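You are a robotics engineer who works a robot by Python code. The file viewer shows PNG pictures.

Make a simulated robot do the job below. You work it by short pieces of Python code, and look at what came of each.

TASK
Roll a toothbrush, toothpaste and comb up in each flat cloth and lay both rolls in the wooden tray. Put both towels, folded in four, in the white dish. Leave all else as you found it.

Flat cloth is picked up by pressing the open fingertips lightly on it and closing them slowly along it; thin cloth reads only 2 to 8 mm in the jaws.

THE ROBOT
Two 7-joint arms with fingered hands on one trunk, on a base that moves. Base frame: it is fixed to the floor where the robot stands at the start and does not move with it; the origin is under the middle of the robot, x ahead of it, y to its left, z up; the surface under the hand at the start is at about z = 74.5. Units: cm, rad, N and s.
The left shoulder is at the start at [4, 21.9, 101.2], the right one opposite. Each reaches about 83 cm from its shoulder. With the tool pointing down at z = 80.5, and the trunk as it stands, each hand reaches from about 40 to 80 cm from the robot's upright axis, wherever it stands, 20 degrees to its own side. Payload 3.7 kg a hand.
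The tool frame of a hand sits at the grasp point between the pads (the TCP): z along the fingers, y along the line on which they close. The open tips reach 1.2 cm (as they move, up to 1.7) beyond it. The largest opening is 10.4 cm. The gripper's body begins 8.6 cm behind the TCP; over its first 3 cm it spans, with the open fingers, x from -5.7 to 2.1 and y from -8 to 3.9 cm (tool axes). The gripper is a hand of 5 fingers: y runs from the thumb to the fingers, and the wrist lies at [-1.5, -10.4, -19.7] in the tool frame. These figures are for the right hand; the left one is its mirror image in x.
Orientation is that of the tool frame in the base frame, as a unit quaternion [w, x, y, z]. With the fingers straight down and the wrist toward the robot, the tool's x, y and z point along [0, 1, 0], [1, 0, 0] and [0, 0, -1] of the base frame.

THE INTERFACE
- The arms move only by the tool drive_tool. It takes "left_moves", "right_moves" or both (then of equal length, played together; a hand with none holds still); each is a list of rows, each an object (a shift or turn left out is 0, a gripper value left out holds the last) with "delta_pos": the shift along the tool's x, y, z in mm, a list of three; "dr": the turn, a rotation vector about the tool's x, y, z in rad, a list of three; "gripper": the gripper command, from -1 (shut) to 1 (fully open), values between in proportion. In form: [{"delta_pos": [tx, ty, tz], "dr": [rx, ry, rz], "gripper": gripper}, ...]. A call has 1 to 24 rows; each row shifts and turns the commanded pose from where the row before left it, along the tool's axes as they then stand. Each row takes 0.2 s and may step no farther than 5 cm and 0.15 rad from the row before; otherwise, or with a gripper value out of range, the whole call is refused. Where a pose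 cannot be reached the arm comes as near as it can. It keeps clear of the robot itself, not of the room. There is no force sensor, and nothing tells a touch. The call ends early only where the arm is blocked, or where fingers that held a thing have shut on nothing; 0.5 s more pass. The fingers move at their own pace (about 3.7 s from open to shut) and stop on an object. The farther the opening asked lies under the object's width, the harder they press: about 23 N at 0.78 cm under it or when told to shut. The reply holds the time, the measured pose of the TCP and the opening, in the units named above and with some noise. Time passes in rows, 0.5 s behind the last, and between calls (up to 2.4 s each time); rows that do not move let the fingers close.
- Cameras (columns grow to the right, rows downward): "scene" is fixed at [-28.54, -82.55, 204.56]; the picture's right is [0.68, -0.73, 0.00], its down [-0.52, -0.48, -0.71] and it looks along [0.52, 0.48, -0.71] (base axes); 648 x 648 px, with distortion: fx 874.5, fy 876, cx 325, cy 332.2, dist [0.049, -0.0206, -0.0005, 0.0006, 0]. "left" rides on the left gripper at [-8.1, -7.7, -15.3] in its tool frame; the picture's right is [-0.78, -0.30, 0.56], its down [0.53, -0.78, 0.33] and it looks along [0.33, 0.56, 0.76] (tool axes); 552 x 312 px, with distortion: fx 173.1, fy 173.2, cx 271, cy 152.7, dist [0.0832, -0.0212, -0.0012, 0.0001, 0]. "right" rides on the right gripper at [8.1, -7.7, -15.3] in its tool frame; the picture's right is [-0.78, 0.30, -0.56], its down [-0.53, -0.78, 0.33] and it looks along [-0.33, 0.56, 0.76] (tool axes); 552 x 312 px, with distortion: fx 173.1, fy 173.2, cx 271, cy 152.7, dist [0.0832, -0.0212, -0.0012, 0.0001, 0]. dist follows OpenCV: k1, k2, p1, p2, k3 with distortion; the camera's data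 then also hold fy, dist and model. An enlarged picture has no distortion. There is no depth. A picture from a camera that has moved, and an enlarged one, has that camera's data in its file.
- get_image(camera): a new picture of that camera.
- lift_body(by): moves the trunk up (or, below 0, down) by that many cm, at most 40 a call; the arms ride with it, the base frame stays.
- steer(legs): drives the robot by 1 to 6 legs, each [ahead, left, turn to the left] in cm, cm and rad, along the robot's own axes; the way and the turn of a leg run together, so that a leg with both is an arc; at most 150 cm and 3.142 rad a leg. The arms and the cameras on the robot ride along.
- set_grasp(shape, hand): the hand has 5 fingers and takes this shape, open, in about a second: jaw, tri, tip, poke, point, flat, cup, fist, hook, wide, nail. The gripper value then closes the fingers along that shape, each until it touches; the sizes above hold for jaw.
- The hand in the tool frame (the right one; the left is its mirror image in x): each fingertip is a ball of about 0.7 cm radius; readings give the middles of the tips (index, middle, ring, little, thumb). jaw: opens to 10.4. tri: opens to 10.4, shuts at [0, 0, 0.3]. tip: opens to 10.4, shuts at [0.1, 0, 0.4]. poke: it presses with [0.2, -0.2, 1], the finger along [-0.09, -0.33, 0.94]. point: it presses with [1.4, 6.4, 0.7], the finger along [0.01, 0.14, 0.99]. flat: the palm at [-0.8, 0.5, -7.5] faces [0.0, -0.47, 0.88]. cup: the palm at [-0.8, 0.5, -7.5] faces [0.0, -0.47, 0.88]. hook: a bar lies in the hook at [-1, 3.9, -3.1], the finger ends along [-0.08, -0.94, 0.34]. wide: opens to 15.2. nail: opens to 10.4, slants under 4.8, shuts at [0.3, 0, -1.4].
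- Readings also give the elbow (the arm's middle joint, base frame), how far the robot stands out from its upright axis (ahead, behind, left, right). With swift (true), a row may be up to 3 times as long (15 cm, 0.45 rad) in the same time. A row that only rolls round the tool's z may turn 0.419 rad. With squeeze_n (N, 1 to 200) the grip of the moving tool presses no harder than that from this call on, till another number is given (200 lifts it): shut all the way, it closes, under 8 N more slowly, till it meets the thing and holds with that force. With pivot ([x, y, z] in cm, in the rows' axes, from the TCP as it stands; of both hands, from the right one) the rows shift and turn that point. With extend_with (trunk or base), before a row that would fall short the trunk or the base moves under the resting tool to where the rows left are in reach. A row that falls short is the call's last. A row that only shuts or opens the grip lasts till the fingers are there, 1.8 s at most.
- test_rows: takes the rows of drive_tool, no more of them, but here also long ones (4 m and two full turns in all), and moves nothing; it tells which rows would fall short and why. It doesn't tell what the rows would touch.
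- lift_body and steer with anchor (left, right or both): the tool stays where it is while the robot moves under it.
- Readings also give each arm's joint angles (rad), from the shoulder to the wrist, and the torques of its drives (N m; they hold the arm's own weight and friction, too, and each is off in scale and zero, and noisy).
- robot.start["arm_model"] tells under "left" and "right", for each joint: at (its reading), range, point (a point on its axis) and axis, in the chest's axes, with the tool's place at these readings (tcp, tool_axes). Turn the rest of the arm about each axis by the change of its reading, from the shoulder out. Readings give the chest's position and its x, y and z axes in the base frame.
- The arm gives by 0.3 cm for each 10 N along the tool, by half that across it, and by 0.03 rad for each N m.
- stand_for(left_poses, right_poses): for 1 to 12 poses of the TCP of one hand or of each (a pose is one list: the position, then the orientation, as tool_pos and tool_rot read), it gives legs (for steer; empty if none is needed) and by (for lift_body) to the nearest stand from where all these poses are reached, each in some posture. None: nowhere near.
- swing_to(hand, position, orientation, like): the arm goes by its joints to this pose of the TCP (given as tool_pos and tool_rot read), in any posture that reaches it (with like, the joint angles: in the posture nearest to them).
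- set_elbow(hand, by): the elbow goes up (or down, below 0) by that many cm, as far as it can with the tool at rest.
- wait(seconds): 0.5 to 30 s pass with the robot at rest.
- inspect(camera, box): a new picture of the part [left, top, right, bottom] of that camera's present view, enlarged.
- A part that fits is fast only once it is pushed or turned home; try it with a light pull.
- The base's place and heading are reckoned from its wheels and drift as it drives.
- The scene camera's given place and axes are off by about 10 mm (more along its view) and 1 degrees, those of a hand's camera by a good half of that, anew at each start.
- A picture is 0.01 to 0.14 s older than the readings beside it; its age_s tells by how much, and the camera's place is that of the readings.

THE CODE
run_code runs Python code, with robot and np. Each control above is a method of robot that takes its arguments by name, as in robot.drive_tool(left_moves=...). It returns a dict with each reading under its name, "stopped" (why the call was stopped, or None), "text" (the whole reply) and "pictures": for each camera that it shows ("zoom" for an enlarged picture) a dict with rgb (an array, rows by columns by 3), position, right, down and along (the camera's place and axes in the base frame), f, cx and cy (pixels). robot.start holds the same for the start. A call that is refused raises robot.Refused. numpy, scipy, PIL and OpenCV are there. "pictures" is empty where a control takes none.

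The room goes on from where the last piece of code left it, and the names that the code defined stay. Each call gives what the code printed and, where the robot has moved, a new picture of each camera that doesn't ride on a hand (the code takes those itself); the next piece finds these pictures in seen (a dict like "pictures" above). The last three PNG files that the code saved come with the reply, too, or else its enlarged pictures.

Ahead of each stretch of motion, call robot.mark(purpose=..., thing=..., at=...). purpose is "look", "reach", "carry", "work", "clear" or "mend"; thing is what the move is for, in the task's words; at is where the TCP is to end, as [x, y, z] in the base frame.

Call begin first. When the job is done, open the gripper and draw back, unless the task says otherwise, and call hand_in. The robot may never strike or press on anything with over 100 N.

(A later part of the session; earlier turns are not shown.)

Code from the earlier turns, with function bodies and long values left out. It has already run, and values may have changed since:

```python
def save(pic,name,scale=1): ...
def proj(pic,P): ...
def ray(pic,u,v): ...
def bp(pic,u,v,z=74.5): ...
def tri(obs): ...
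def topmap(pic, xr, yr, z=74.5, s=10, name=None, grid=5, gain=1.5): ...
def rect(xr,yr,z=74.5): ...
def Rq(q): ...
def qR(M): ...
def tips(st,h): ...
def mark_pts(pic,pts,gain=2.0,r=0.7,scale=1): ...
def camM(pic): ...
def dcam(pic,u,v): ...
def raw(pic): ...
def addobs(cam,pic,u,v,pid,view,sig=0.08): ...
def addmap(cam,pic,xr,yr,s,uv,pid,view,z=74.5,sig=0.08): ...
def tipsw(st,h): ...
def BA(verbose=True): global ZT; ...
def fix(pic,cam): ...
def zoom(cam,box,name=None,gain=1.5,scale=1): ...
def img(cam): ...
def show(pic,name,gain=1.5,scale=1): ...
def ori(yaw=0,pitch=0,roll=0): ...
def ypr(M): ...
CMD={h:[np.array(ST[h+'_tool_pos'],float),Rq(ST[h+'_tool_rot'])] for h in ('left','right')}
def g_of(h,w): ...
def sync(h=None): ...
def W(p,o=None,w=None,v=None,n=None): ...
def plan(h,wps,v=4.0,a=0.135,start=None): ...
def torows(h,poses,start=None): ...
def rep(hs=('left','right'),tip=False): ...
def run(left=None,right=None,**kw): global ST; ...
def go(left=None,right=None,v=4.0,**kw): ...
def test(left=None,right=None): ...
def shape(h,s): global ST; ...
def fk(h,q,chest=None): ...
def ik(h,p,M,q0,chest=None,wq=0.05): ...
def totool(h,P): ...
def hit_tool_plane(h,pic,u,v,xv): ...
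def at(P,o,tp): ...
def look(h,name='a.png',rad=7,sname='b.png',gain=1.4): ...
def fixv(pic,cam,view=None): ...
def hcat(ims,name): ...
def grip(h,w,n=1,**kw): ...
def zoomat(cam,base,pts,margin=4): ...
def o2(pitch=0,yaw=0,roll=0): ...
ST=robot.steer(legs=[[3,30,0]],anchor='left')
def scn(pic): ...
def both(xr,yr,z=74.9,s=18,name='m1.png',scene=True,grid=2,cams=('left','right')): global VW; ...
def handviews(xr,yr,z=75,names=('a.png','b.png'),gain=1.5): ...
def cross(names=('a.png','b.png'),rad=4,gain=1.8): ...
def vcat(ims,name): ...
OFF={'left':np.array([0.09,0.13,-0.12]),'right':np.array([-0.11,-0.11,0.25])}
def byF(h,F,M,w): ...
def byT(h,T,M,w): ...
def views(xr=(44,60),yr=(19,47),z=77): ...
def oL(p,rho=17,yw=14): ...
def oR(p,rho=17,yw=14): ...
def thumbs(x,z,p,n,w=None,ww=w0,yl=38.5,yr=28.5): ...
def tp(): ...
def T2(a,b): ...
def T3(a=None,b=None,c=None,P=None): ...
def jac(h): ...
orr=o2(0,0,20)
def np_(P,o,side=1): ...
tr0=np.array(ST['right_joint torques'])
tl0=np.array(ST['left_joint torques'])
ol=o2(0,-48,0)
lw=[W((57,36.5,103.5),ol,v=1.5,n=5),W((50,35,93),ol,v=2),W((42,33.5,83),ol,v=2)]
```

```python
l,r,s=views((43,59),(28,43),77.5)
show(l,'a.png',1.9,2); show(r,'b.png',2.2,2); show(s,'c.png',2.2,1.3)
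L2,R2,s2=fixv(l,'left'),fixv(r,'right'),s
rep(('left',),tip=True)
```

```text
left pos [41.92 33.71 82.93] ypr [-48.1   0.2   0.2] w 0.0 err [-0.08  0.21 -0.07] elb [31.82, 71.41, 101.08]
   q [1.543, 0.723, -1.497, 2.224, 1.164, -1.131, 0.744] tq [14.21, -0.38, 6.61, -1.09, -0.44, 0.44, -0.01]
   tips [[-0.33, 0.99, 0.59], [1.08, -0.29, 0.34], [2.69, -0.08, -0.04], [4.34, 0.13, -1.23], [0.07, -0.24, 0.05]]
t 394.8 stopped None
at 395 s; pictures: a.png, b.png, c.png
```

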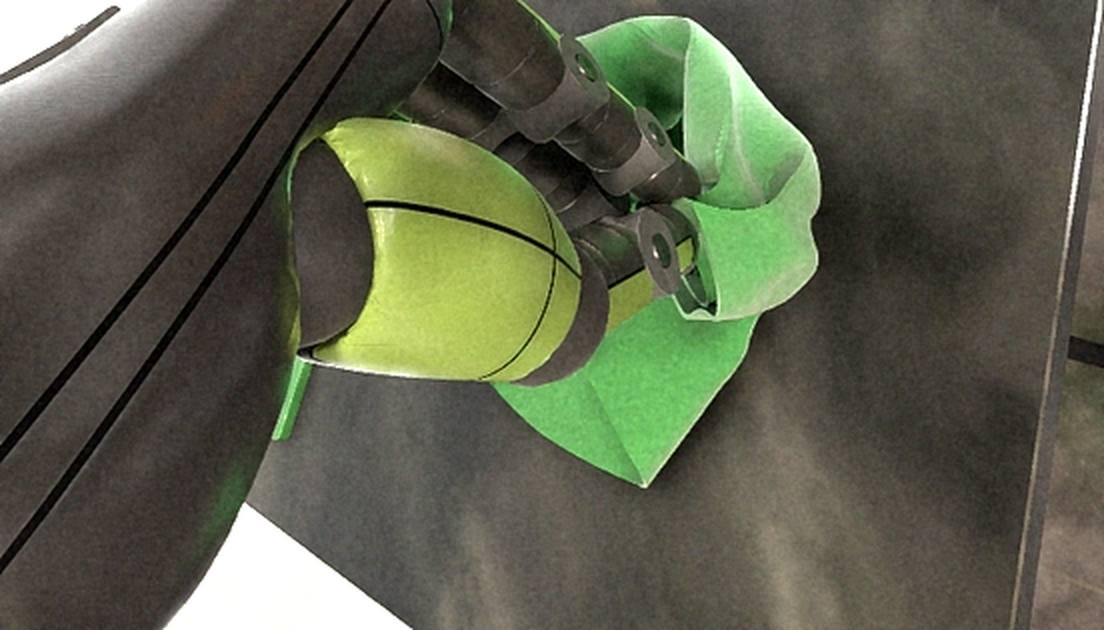

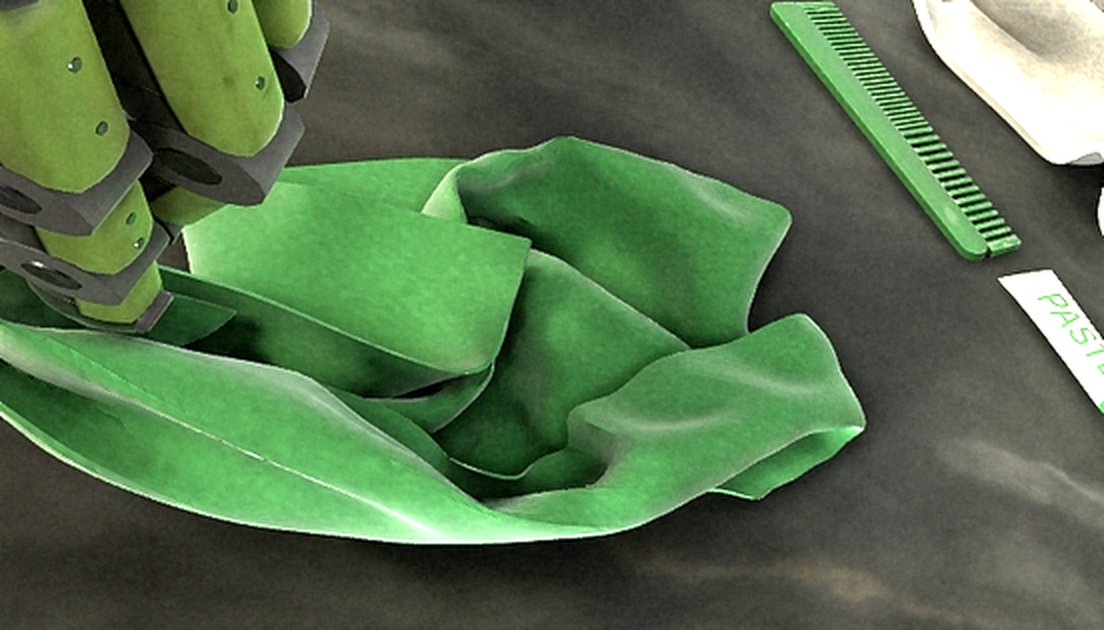

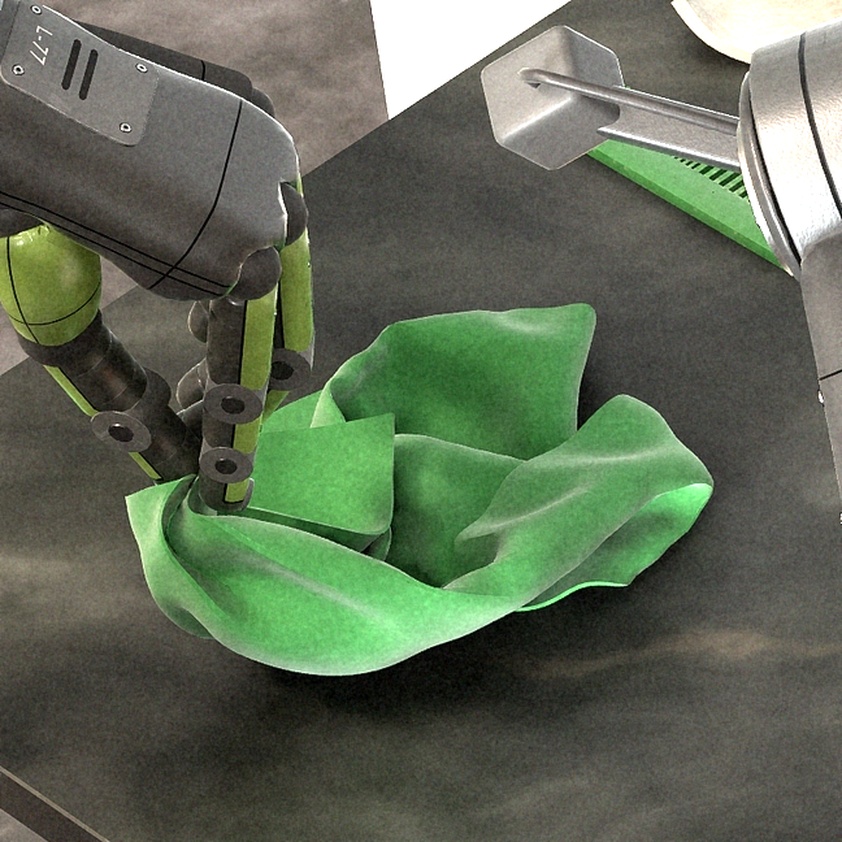

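```python
print('A',T3(None,(530,240),(393,415)))
robot.mark(purpose='mend',thing='green cloth',at=[41,28,77.5])
ol=o2(0,-40,0)
lw=[W((41,30,81),ol,v=1.5),W((41,27.5,77.6),ol,v=1.5),W(None,w=3.4,n=5),W((42,29,83),ol,v=2),W((45,44,88),o2(0,-20))]
test(left=lw)
go(left=lw)
shape('left','tri'); shape('right','tri')
rep()
l,r,s=views((38,60),(22,44),76.5)
show(l,'a.png',1.9,2); show(r,'b.png',2.0,2); show(s,'c.png',2.2,1.3)
L2,R2,s2=fixv(l,'left'),fixv(r,'right'),s
```

```text
A (array([50.39, 36.41, 77.44]), array([0.15, 0.15]))
every row is in reach
left fingertips at the last pose, as now bent (base frame): [[45.8, 43.3, 87.4], [45.1, 45.2, 87.7], [45.9, 46.6, 88.0], [46.6, 48.1, 89.2], [44.8, 44.2, 87.9]]
left pos [44.9  44.11 87.97] ypr [-20.2   0.2  -0. ] w 9.71 err [-0.1   0.11 -0.03] elb [26.52, 76.71, 103.5]
   q [1.649, 0.956, -1.419, 2.265, 1.211, -1.342, 0.997] tq [12.64, -0.16, 6.1, -1.81, -0.64, 0.37, -0.05]
right pos [54.   12.05 88.  ] ypr [25.1  0.1  0.1] w 9.45 err [0.   0.05 0.  ] elb [27.31, -16.1, 101.1]
   q [1.517, 0.927, -1.295, 1.897, 1.286, -1.243, 0.55] tq [18.4, -0.43, 6.64, 0.44, -0.38, 0.88, 0.19]
t 402.2 stopped None
at 406 s; pictures: scene, a.png, b.png, c.png
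```

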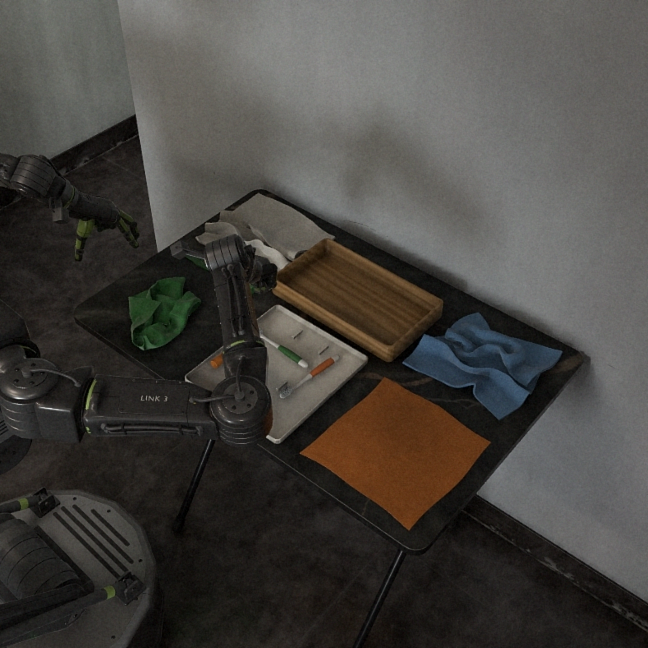

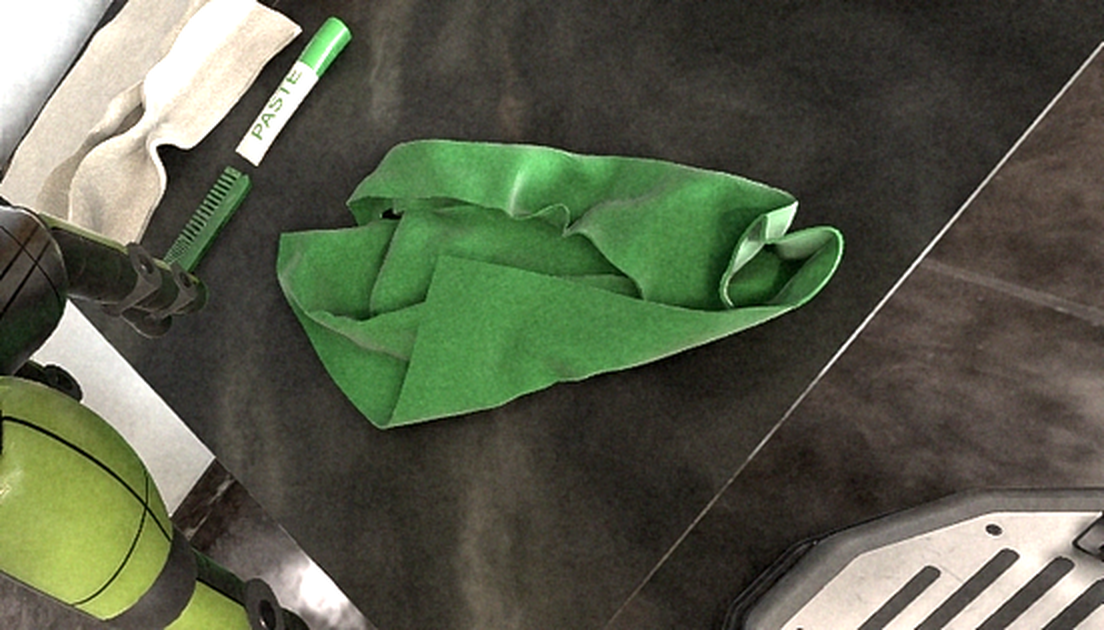

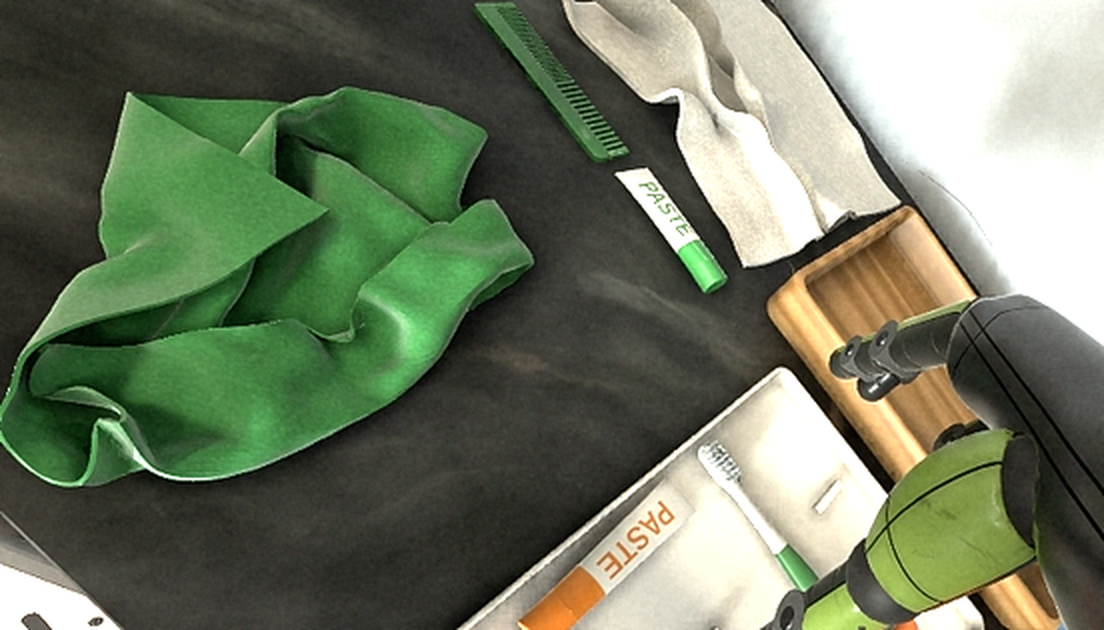

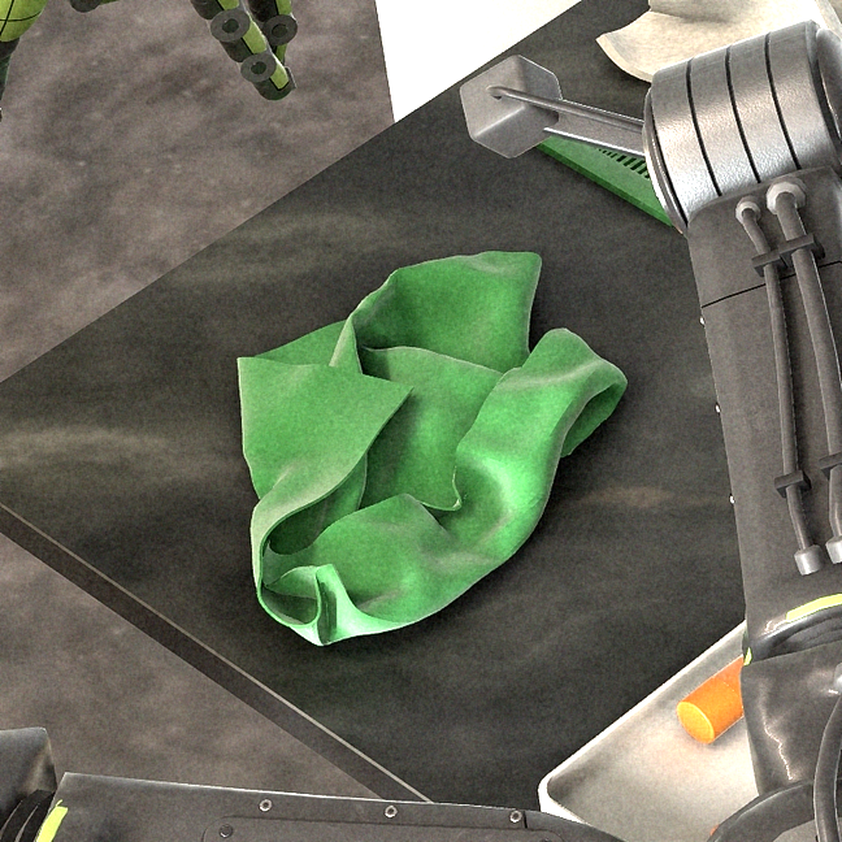

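```python
print('A',T3((438,256),(328,211),(413,388)))
l,r,s=views((38,46),(25,34),77)
show(l,'a.png',1.9,2); show(r,'b.png',1.8,2); show(s,'c.png',2.0,1.3)
L3,R3,s3=fixv(l,'left'),fixv(r,'right'),s
```

```text
A (array([48.81, 33.52, 77.42]), array([0.07, 0.16, 0.12]))
at 411 s; pictures: a.png, b.png, c.png
```

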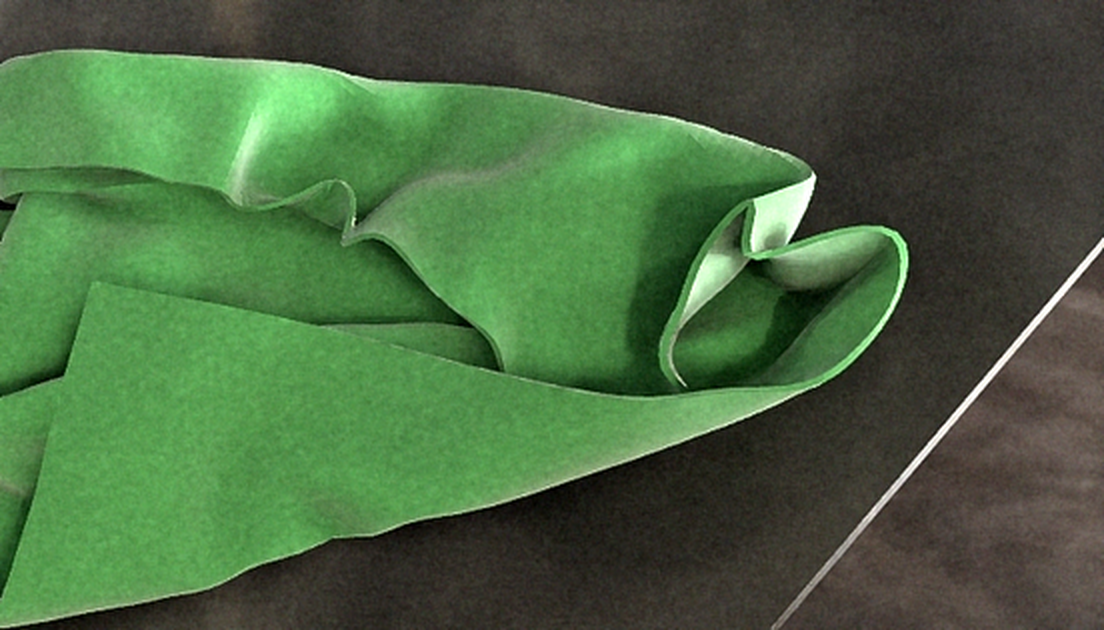

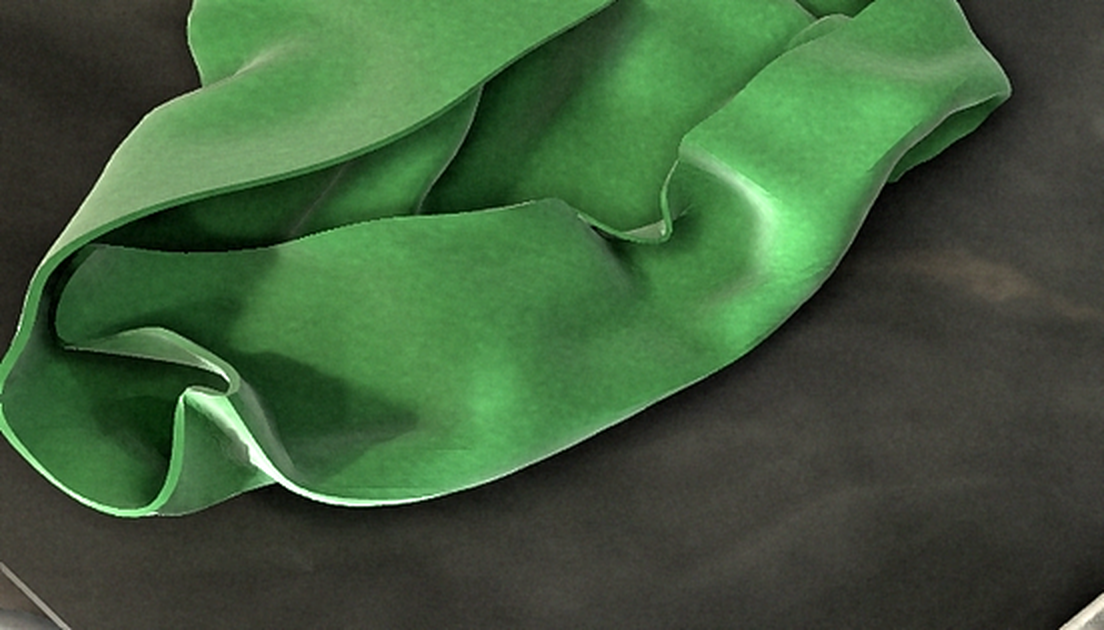

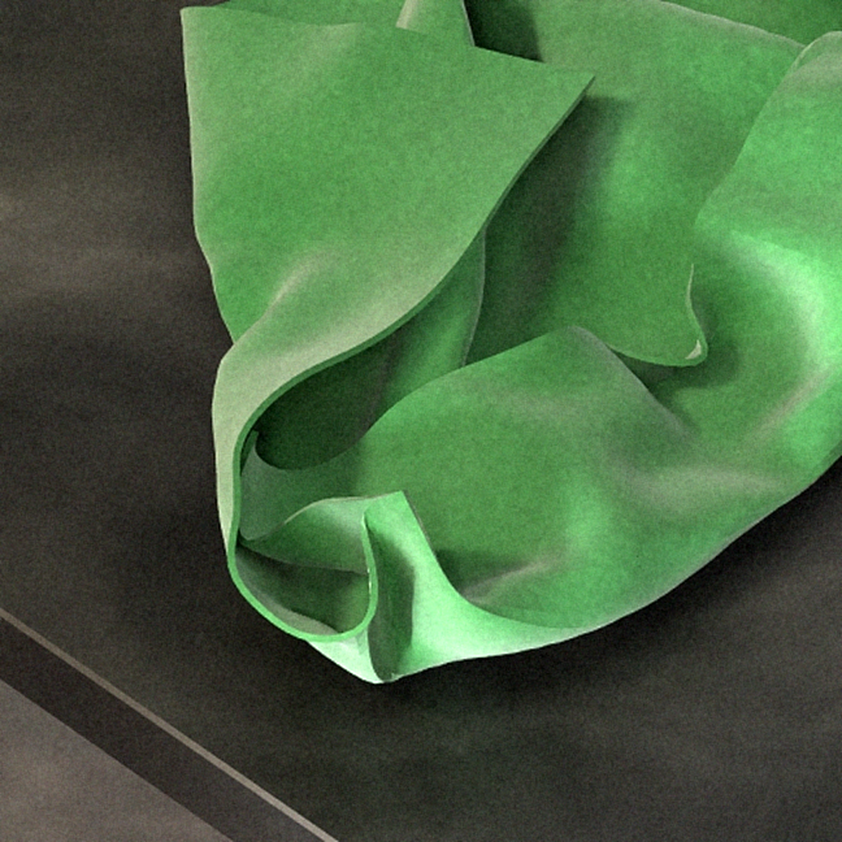

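```python
def T4(a,b,c): return T3(a,b,c,(L3,R3,s3))
print('A',T4((92,283),None,(594,77)),'pleat',T4((750,203),(235,372),(402,493)),'seg',T4((664,352),(150,330),(320,500)))
oa=ori(-50,18,0); TP=np.array([0,0,0.4])
Pa=np.array([47.75,34.7,77.4])-OFF['left']
robot.mark(purpose='mend',thing='green cloth',at=list(Pa-oa@TP))
lw=[W(Pa-oa@TP+[0,1,5],oa,w=4.6,n=9),W(Pa-oa@TP,oa,v=1.5)]
test(left=lw)
go(left=lw,squeeze_n=10)
rep(('left',),tip=True); print(tips(ST,'left')+OFF['left'])
l,r,s=views((42,54),(28,40),77.5)
show(l,'a.png',1.9,2); show(r,'b.png',2.0,2); show(s,'c.png',2.2,1.3)
```

```text
A (array([48.8 , 33.4 , 77.38]), array([0.04, 0.04])) pleat (array([39.97, 27.38, 78.49]), array([0.27, 0.42, 0.21])) seg (array([39.58, 29.44, 76.99]), array([0.13, 0.17, 0.18]))
every row is in reach
left fingertips at the last pose, as now bent (base frame): [[50.4, 29.9, 75.8], [51.9, 30.9, 75.7], [50.3, 35.3, 83.4], [51.2, 36.0, 83.9], [44.1, 38.9, 79.5]]
left pos [47.66 34.63 77.86] ypr [-50.   18.2   0. ] w 4.55 err [-0.08  0.15 -0.04] elb [35.32, 65.8, 99.91]
   q [1.503, 0.513, -1.543, 1.772, 1.384, -1.272, 0.403] tq [16.63, 0.54, 7.0, -0.35, -0.28, 0.45, 0.0]
   tips [[-0.88, 3.01, 0.33], [0.9, 2.92, 0.39], [2.49, -0.73, -5.53], [3.56, -0.79, -6.24], [-0.06, -3.13, 0.34]]
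t 414.6 stopped None
[[48.849 32.084 76.484]
 [50.145 33.309 76.456]
 [50.322 35.565 83.222]
 [51.247 36.127 83.916]
 [45.724 37.079 78.396]]
at 415 s; pictures: scene, a.png, b.png, c.png
```

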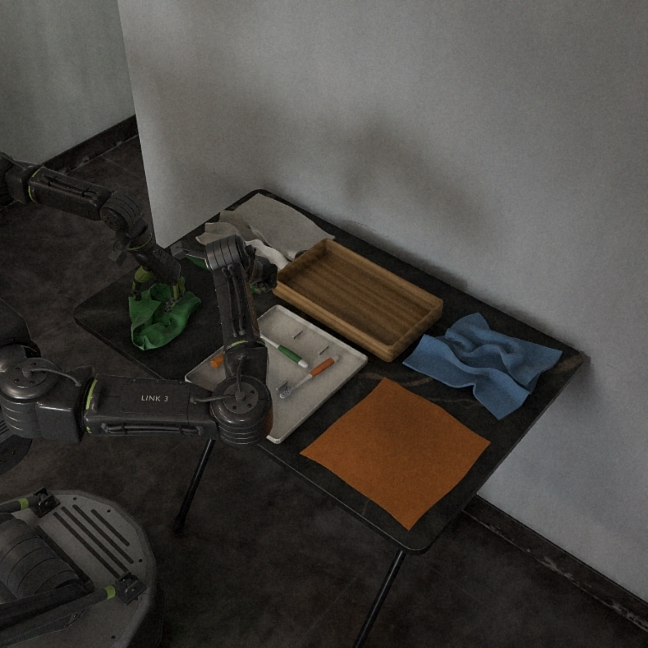

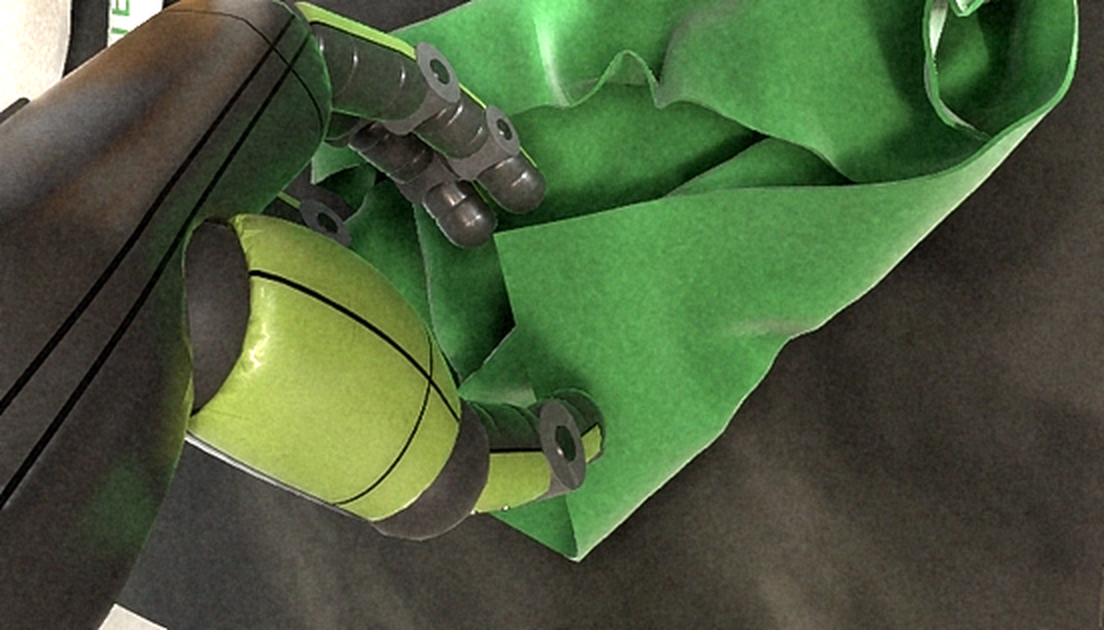

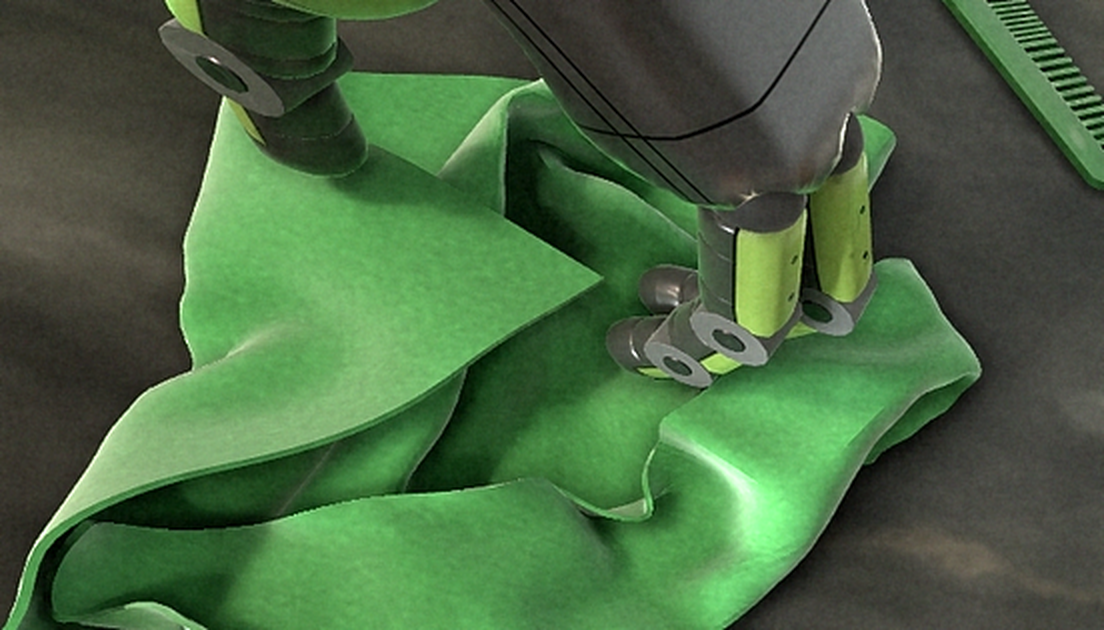

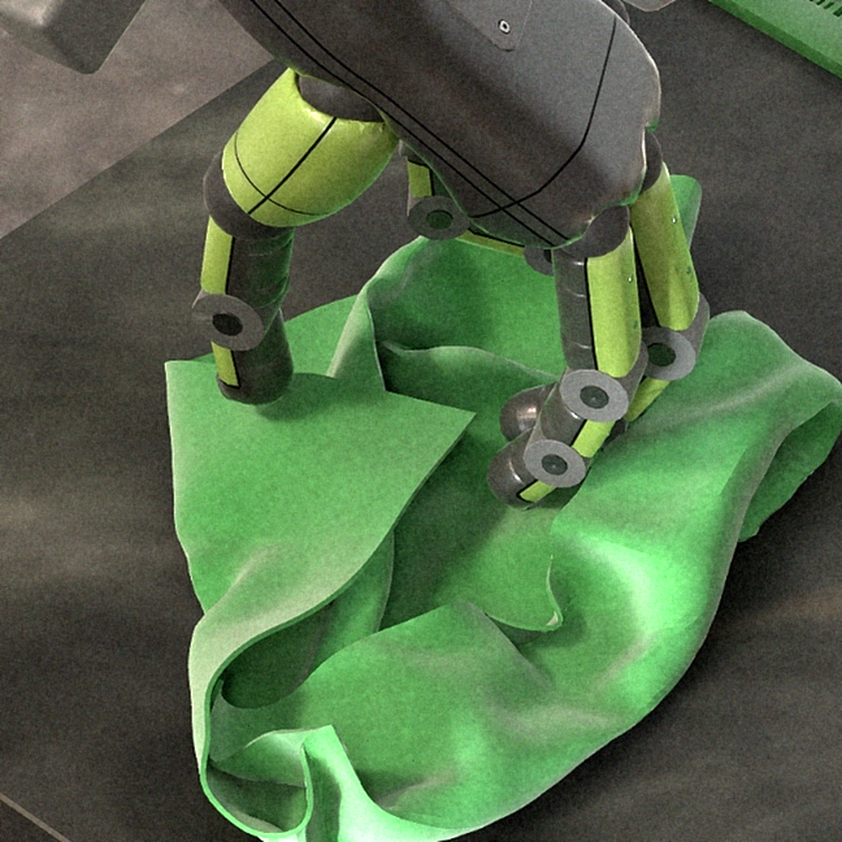

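```python
pc=CMD['left'][0]+[-0.45,0.25,-0.15]
go(left=[W(pc,oa,w=0,n=2),W(None,n=7)])
print('w',ST['left_grip_width'])
robot.mark(purpose='mend',thing='green cloth',at=[44,43,83])
ol=o2(0,-30)
go(left=[W(pc+[-0.8,2,3],ori(-45,10,0),v=1.3),W((44,43,83),ol,v=1.6)])
rep(('left',))
l,r,s=views((37,50),(24,44),78)
show(l,'a.png',1.9,2); show(r,'b.png',2.0,2); show(s,'c.png',2.2,1.3)
L3,R3,s3=fixv(l,'left'),fixv(r,'right'),s
```

```text
w 0.0
left pos [43.98 43.14 83.07] ypr [-30.3   0.1  -0.1] w 0.0 err [-0.02  0.14  0.07] elb [25.79, 77.3, 100.7]
   q [1.52, 0.986, -1.457, 2.288, 1.127, -1.189, 0.848] tq [12.56, 0.0, 6.38, -0.89, -0.49, 0.34, -0.07]
t 419.4 stopped None
at 423 s; pictures: scene, a.png, b.png, c.png
```

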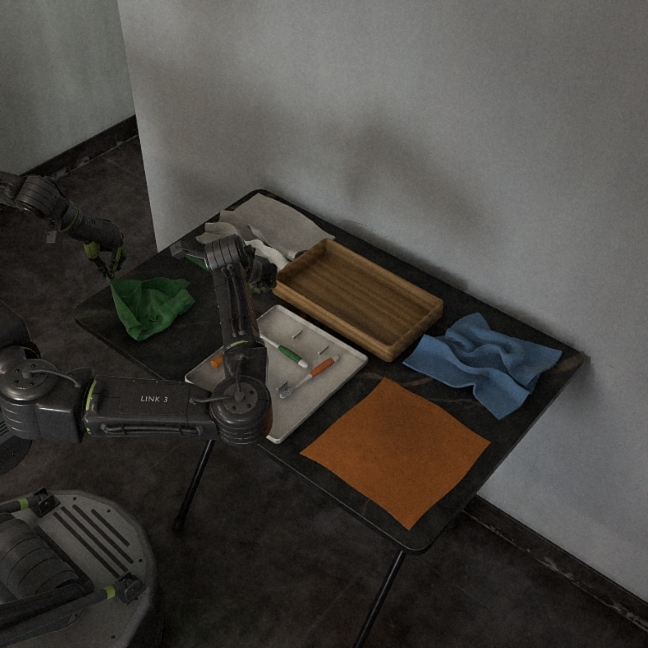

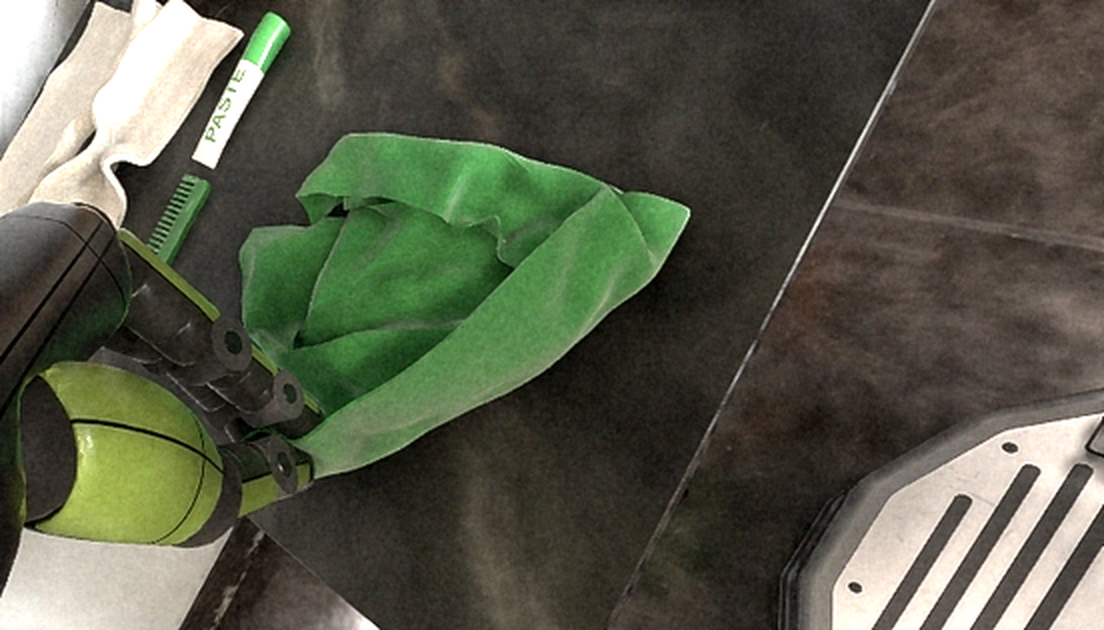

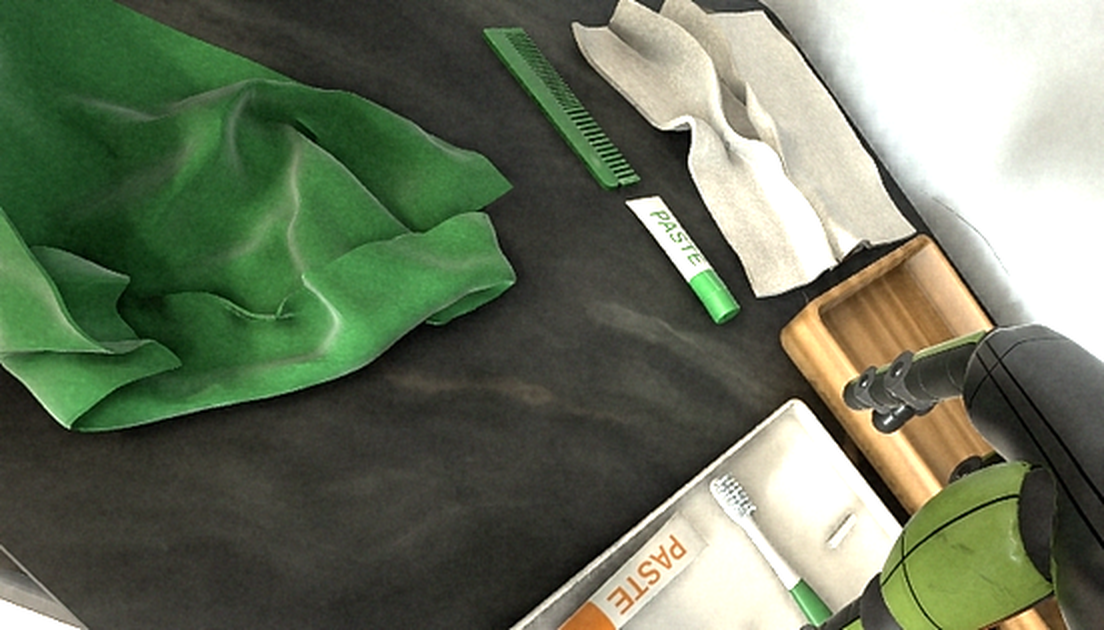

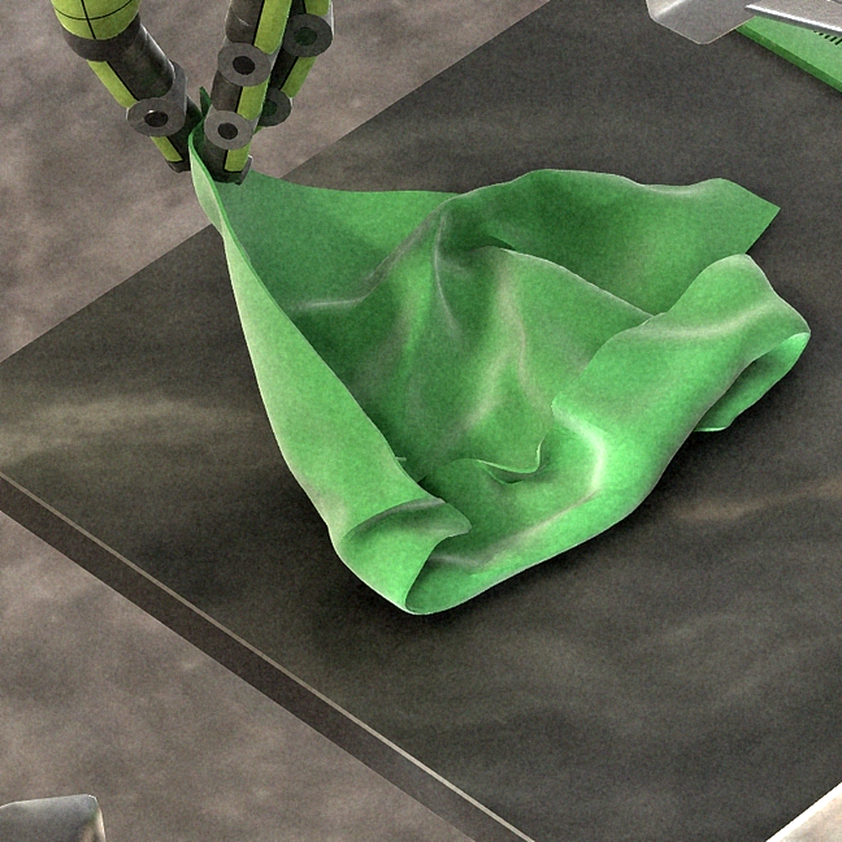

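```python
print('D',T4(None,(513,187),(780,207)),'B',T4(None,(131,277),(405,459)), 'D wave',T4((252,230),(470,155),(722,180)))
l,r,s=views((40,48),(27,35),77)
show(r,'a.png',2.4,2)
l,r,s=views((53,61),(33,41),76)
show(r,'b.png',2.4,2); show(l,'c.png',2.4,2)
```

```text
D (array([59.93, 37.68, 73.07]), array([0.08, 0.08])) B (array([42.91, 34.53, 76.2 ]), array([0.15, 0.15])) D wave (array([56.76, 36.69, 76.92]), array([0.24, 0.44, 0.4 ]))
at 431 s; pictures: a.png, b.png, c.png
```

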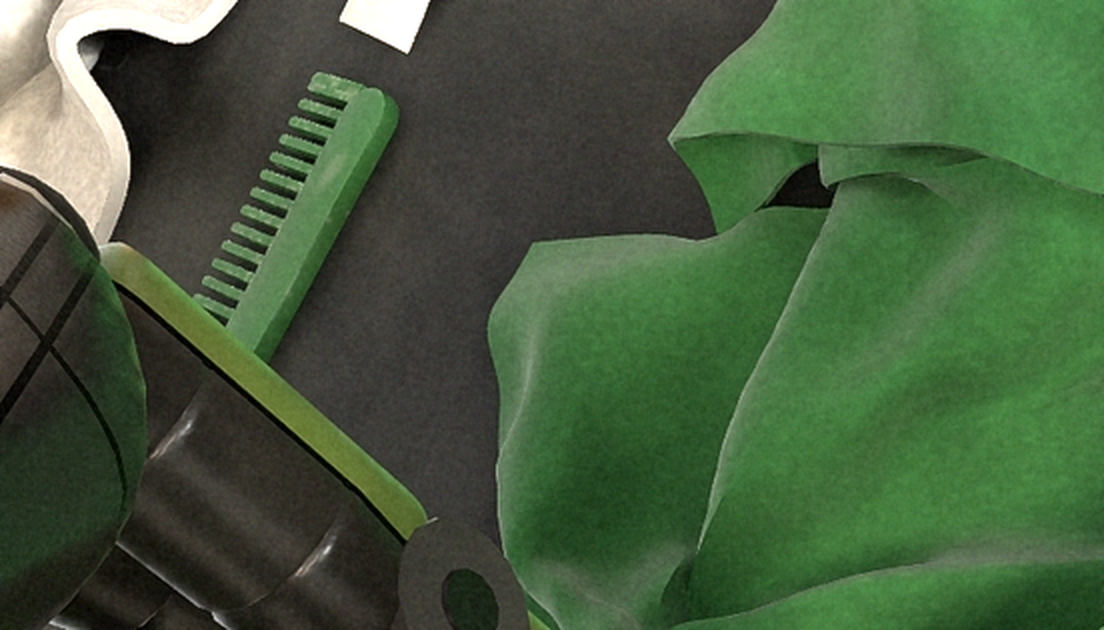

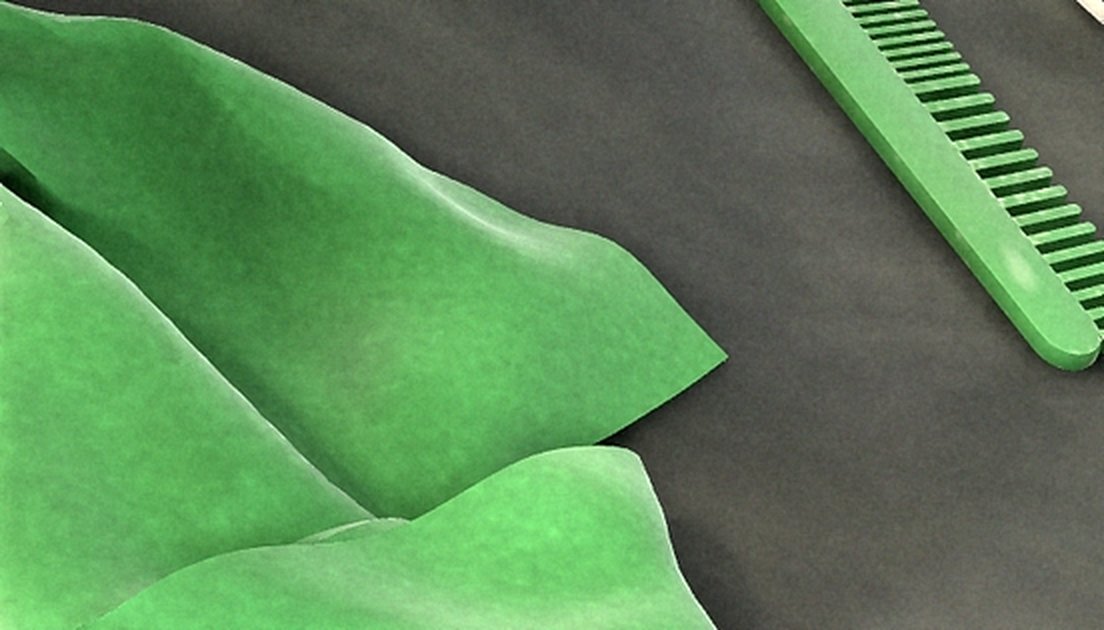

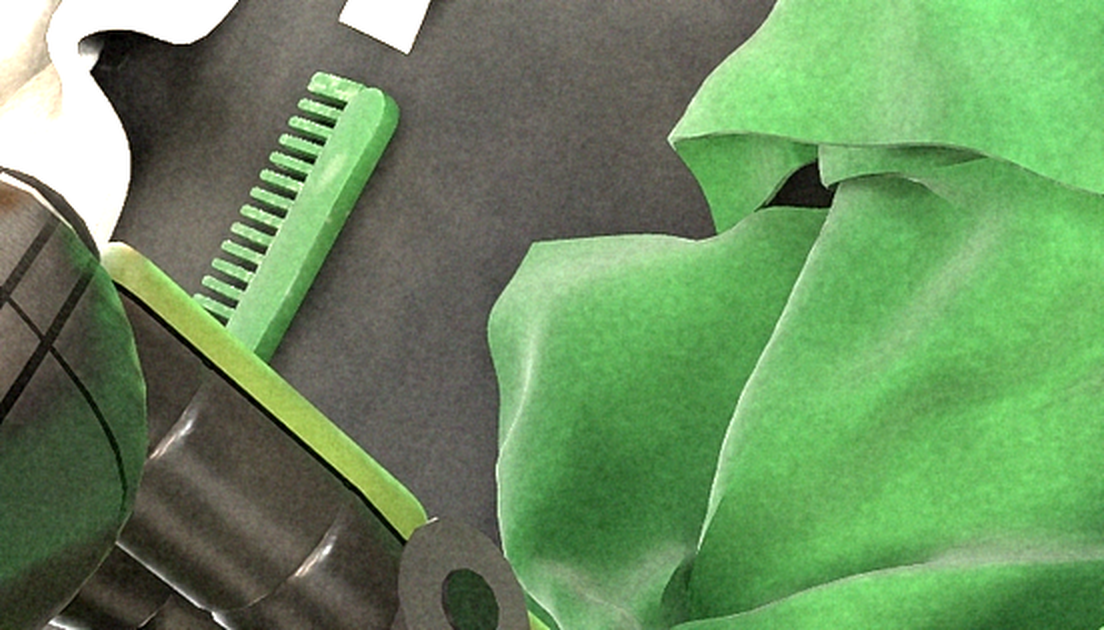

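```python
L3,R3,s3=fixv(l,'left'),fixv(r,'right'),s
print('D',T4((533,242),(728,356),None))
print('kink',T4((492,310),(610,238),None))
print('edge',bp(L3,700/2,240/2,75.1), bp(L3,830/2,207/2,75.1))
print('other flap tip',T4((668,140),(632,448),None))
print('comb chk',T4((385,95),(1085,355),None))
show(s,'c.png',2.2,1.3)
```

```text
D (array([58.6 , 36.19, 75.14]), array([0.12, 0.12]))
kink (array([57.55, 37.74, 76.13]), array([0.15, 0.15]))
edge [54.976 34.97  75.1  ] [52.902 33.683 75.1  ]
other flap tip (array([55.56, 34.03, 76.53]), array([0.15, 0.15]))
comb chk (array([64.43, 34.79, 75.31]), array([0.18, 0.18]))
at 431 s; pictures: c.png
```

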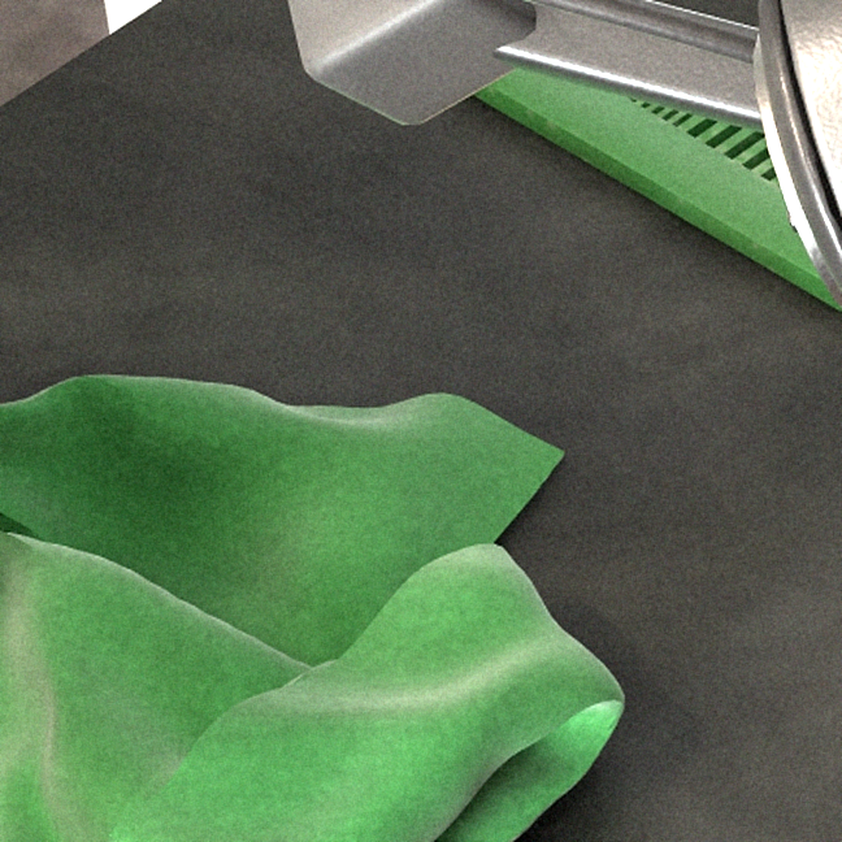

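```python
od=ori(68,3,0)
Pd=np.array([56.85,37.75,0])-OFF['right']; Pd[2]=0
robot.mark(purpose='mend',thing='green cloth',at=[Pd[0],Pd[1],75.6])
rw=[W((57,26,86),ori(50,2,0),w=3.4,n=6),W(Pd+[0,0,81],od,n=5),W(Pd+[0,0,75.75],od,v=1.5)]
lw=[W((42.5,45,83),o2(0,-35),v=1)]
test(left=lw,right=rw)
go(left=lw,right=rw,squeeze_n=10)
rep(tip=True); print(tips(ST,'right')+OFF['right'])
l,r,s=views((52,62),(32,43),76)
show(l,'a.png',2.0,2); show(r,'b.png',2.0,2); show(s,'c.png',2.2,1.3)
```

```text
Traceback (most recent call last):
  File "code126", line 6, in <module>
    test(left=lw,right=rw)
    ~~~~^^^^^^^^^^^^^^^^^^
  File "code9", line 71, in test
    print(robot.test_rows(**args)['text'])
          ~~~~~~~~~~~~~~~^^^^^^^^
Refused: give rows for one hand, or as many for the one as for the other
at 431 s; pictures: none, as the robot has not moved
```

```python
test(left=lw); test(right=rw)
go(left=lw,right=rw,squeeze_n=10)
rep(tip=True); print(tips(ST,'right')+OFF['right'])
l,r,s=views((52,62),(32,43),76)
show(l,'a.png',2.0,2); show(r,'b.png',2.0,2); show(s,'c.png',2.2,1.3)
```

```text
every row is in reach
left fingertips at the last pose, as now bent (base frame): [[42.0, 44.3, 82.6], [43.1, 45.6, 82.5], [43.5, 47.4, 89.6], [44.1, 48.5, 90.1], [41.9, 45.6, 82.6]]
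every row is in reach
right fingertips at the last pose, as now bent (base frame): [[58.4, 43.7, 75.2], [60.1, 43.0, 75.1], [59.2, 36.6, 81.4], [60.2, 36.1, 82.0], [54.8, 32.3, 75.9]]
left pos [42.46 45.1  83.03] ypr [-35.2   0.3   0. ] w 0.0 err [-0.04  0.1   0.03] elb [23.1, 79.1, 101.01]
   q [1.506, 1.089, -1.452, 2.327, 1.194, -1.122, 0.7] tq [11.05, 0.77, 6.11, -0.9, -0.48, 0.56, -0.03]
   tips [[-0.93, 0.02, 0.34], [0.81, 0.18, 0.49], [2.52, -0.53, -6.64], [3.66, -0.55, -7.14], [0.11, -0.79, 0.44]]
right pos [57.04 37.83 75.8 ] ypr [67.7  2.9  0.1] w 3.56 err [ 0.08 -0.03  0.05] elb [37.59, 4.59, 95.02]
   q [1.344, 0.173, -1.382, 1.215, 1.417, -1.042, -0.195] tq [23.49, -1.44, 5.93, 2.36, 0.07, 1.04, 0.19]
   tips [[0.91, 2.46, 0.35], [-0.89, 2.32, 0.34], [-2.51, -0.7, -5.51], [-3.67, -0.8, -6.24], [0.02, -2.54, 0.23]]
t 435.1 stopped None
[[57.011 40.322 75.576]
 [58.624 39.511 75.589]
 [59.106 36.379 81.583]
 [60.157 35.882 82.315]
 [55.946 35.369 75.951]]
at 435 s; pictures: scene, a.png, b.png, c.png
```

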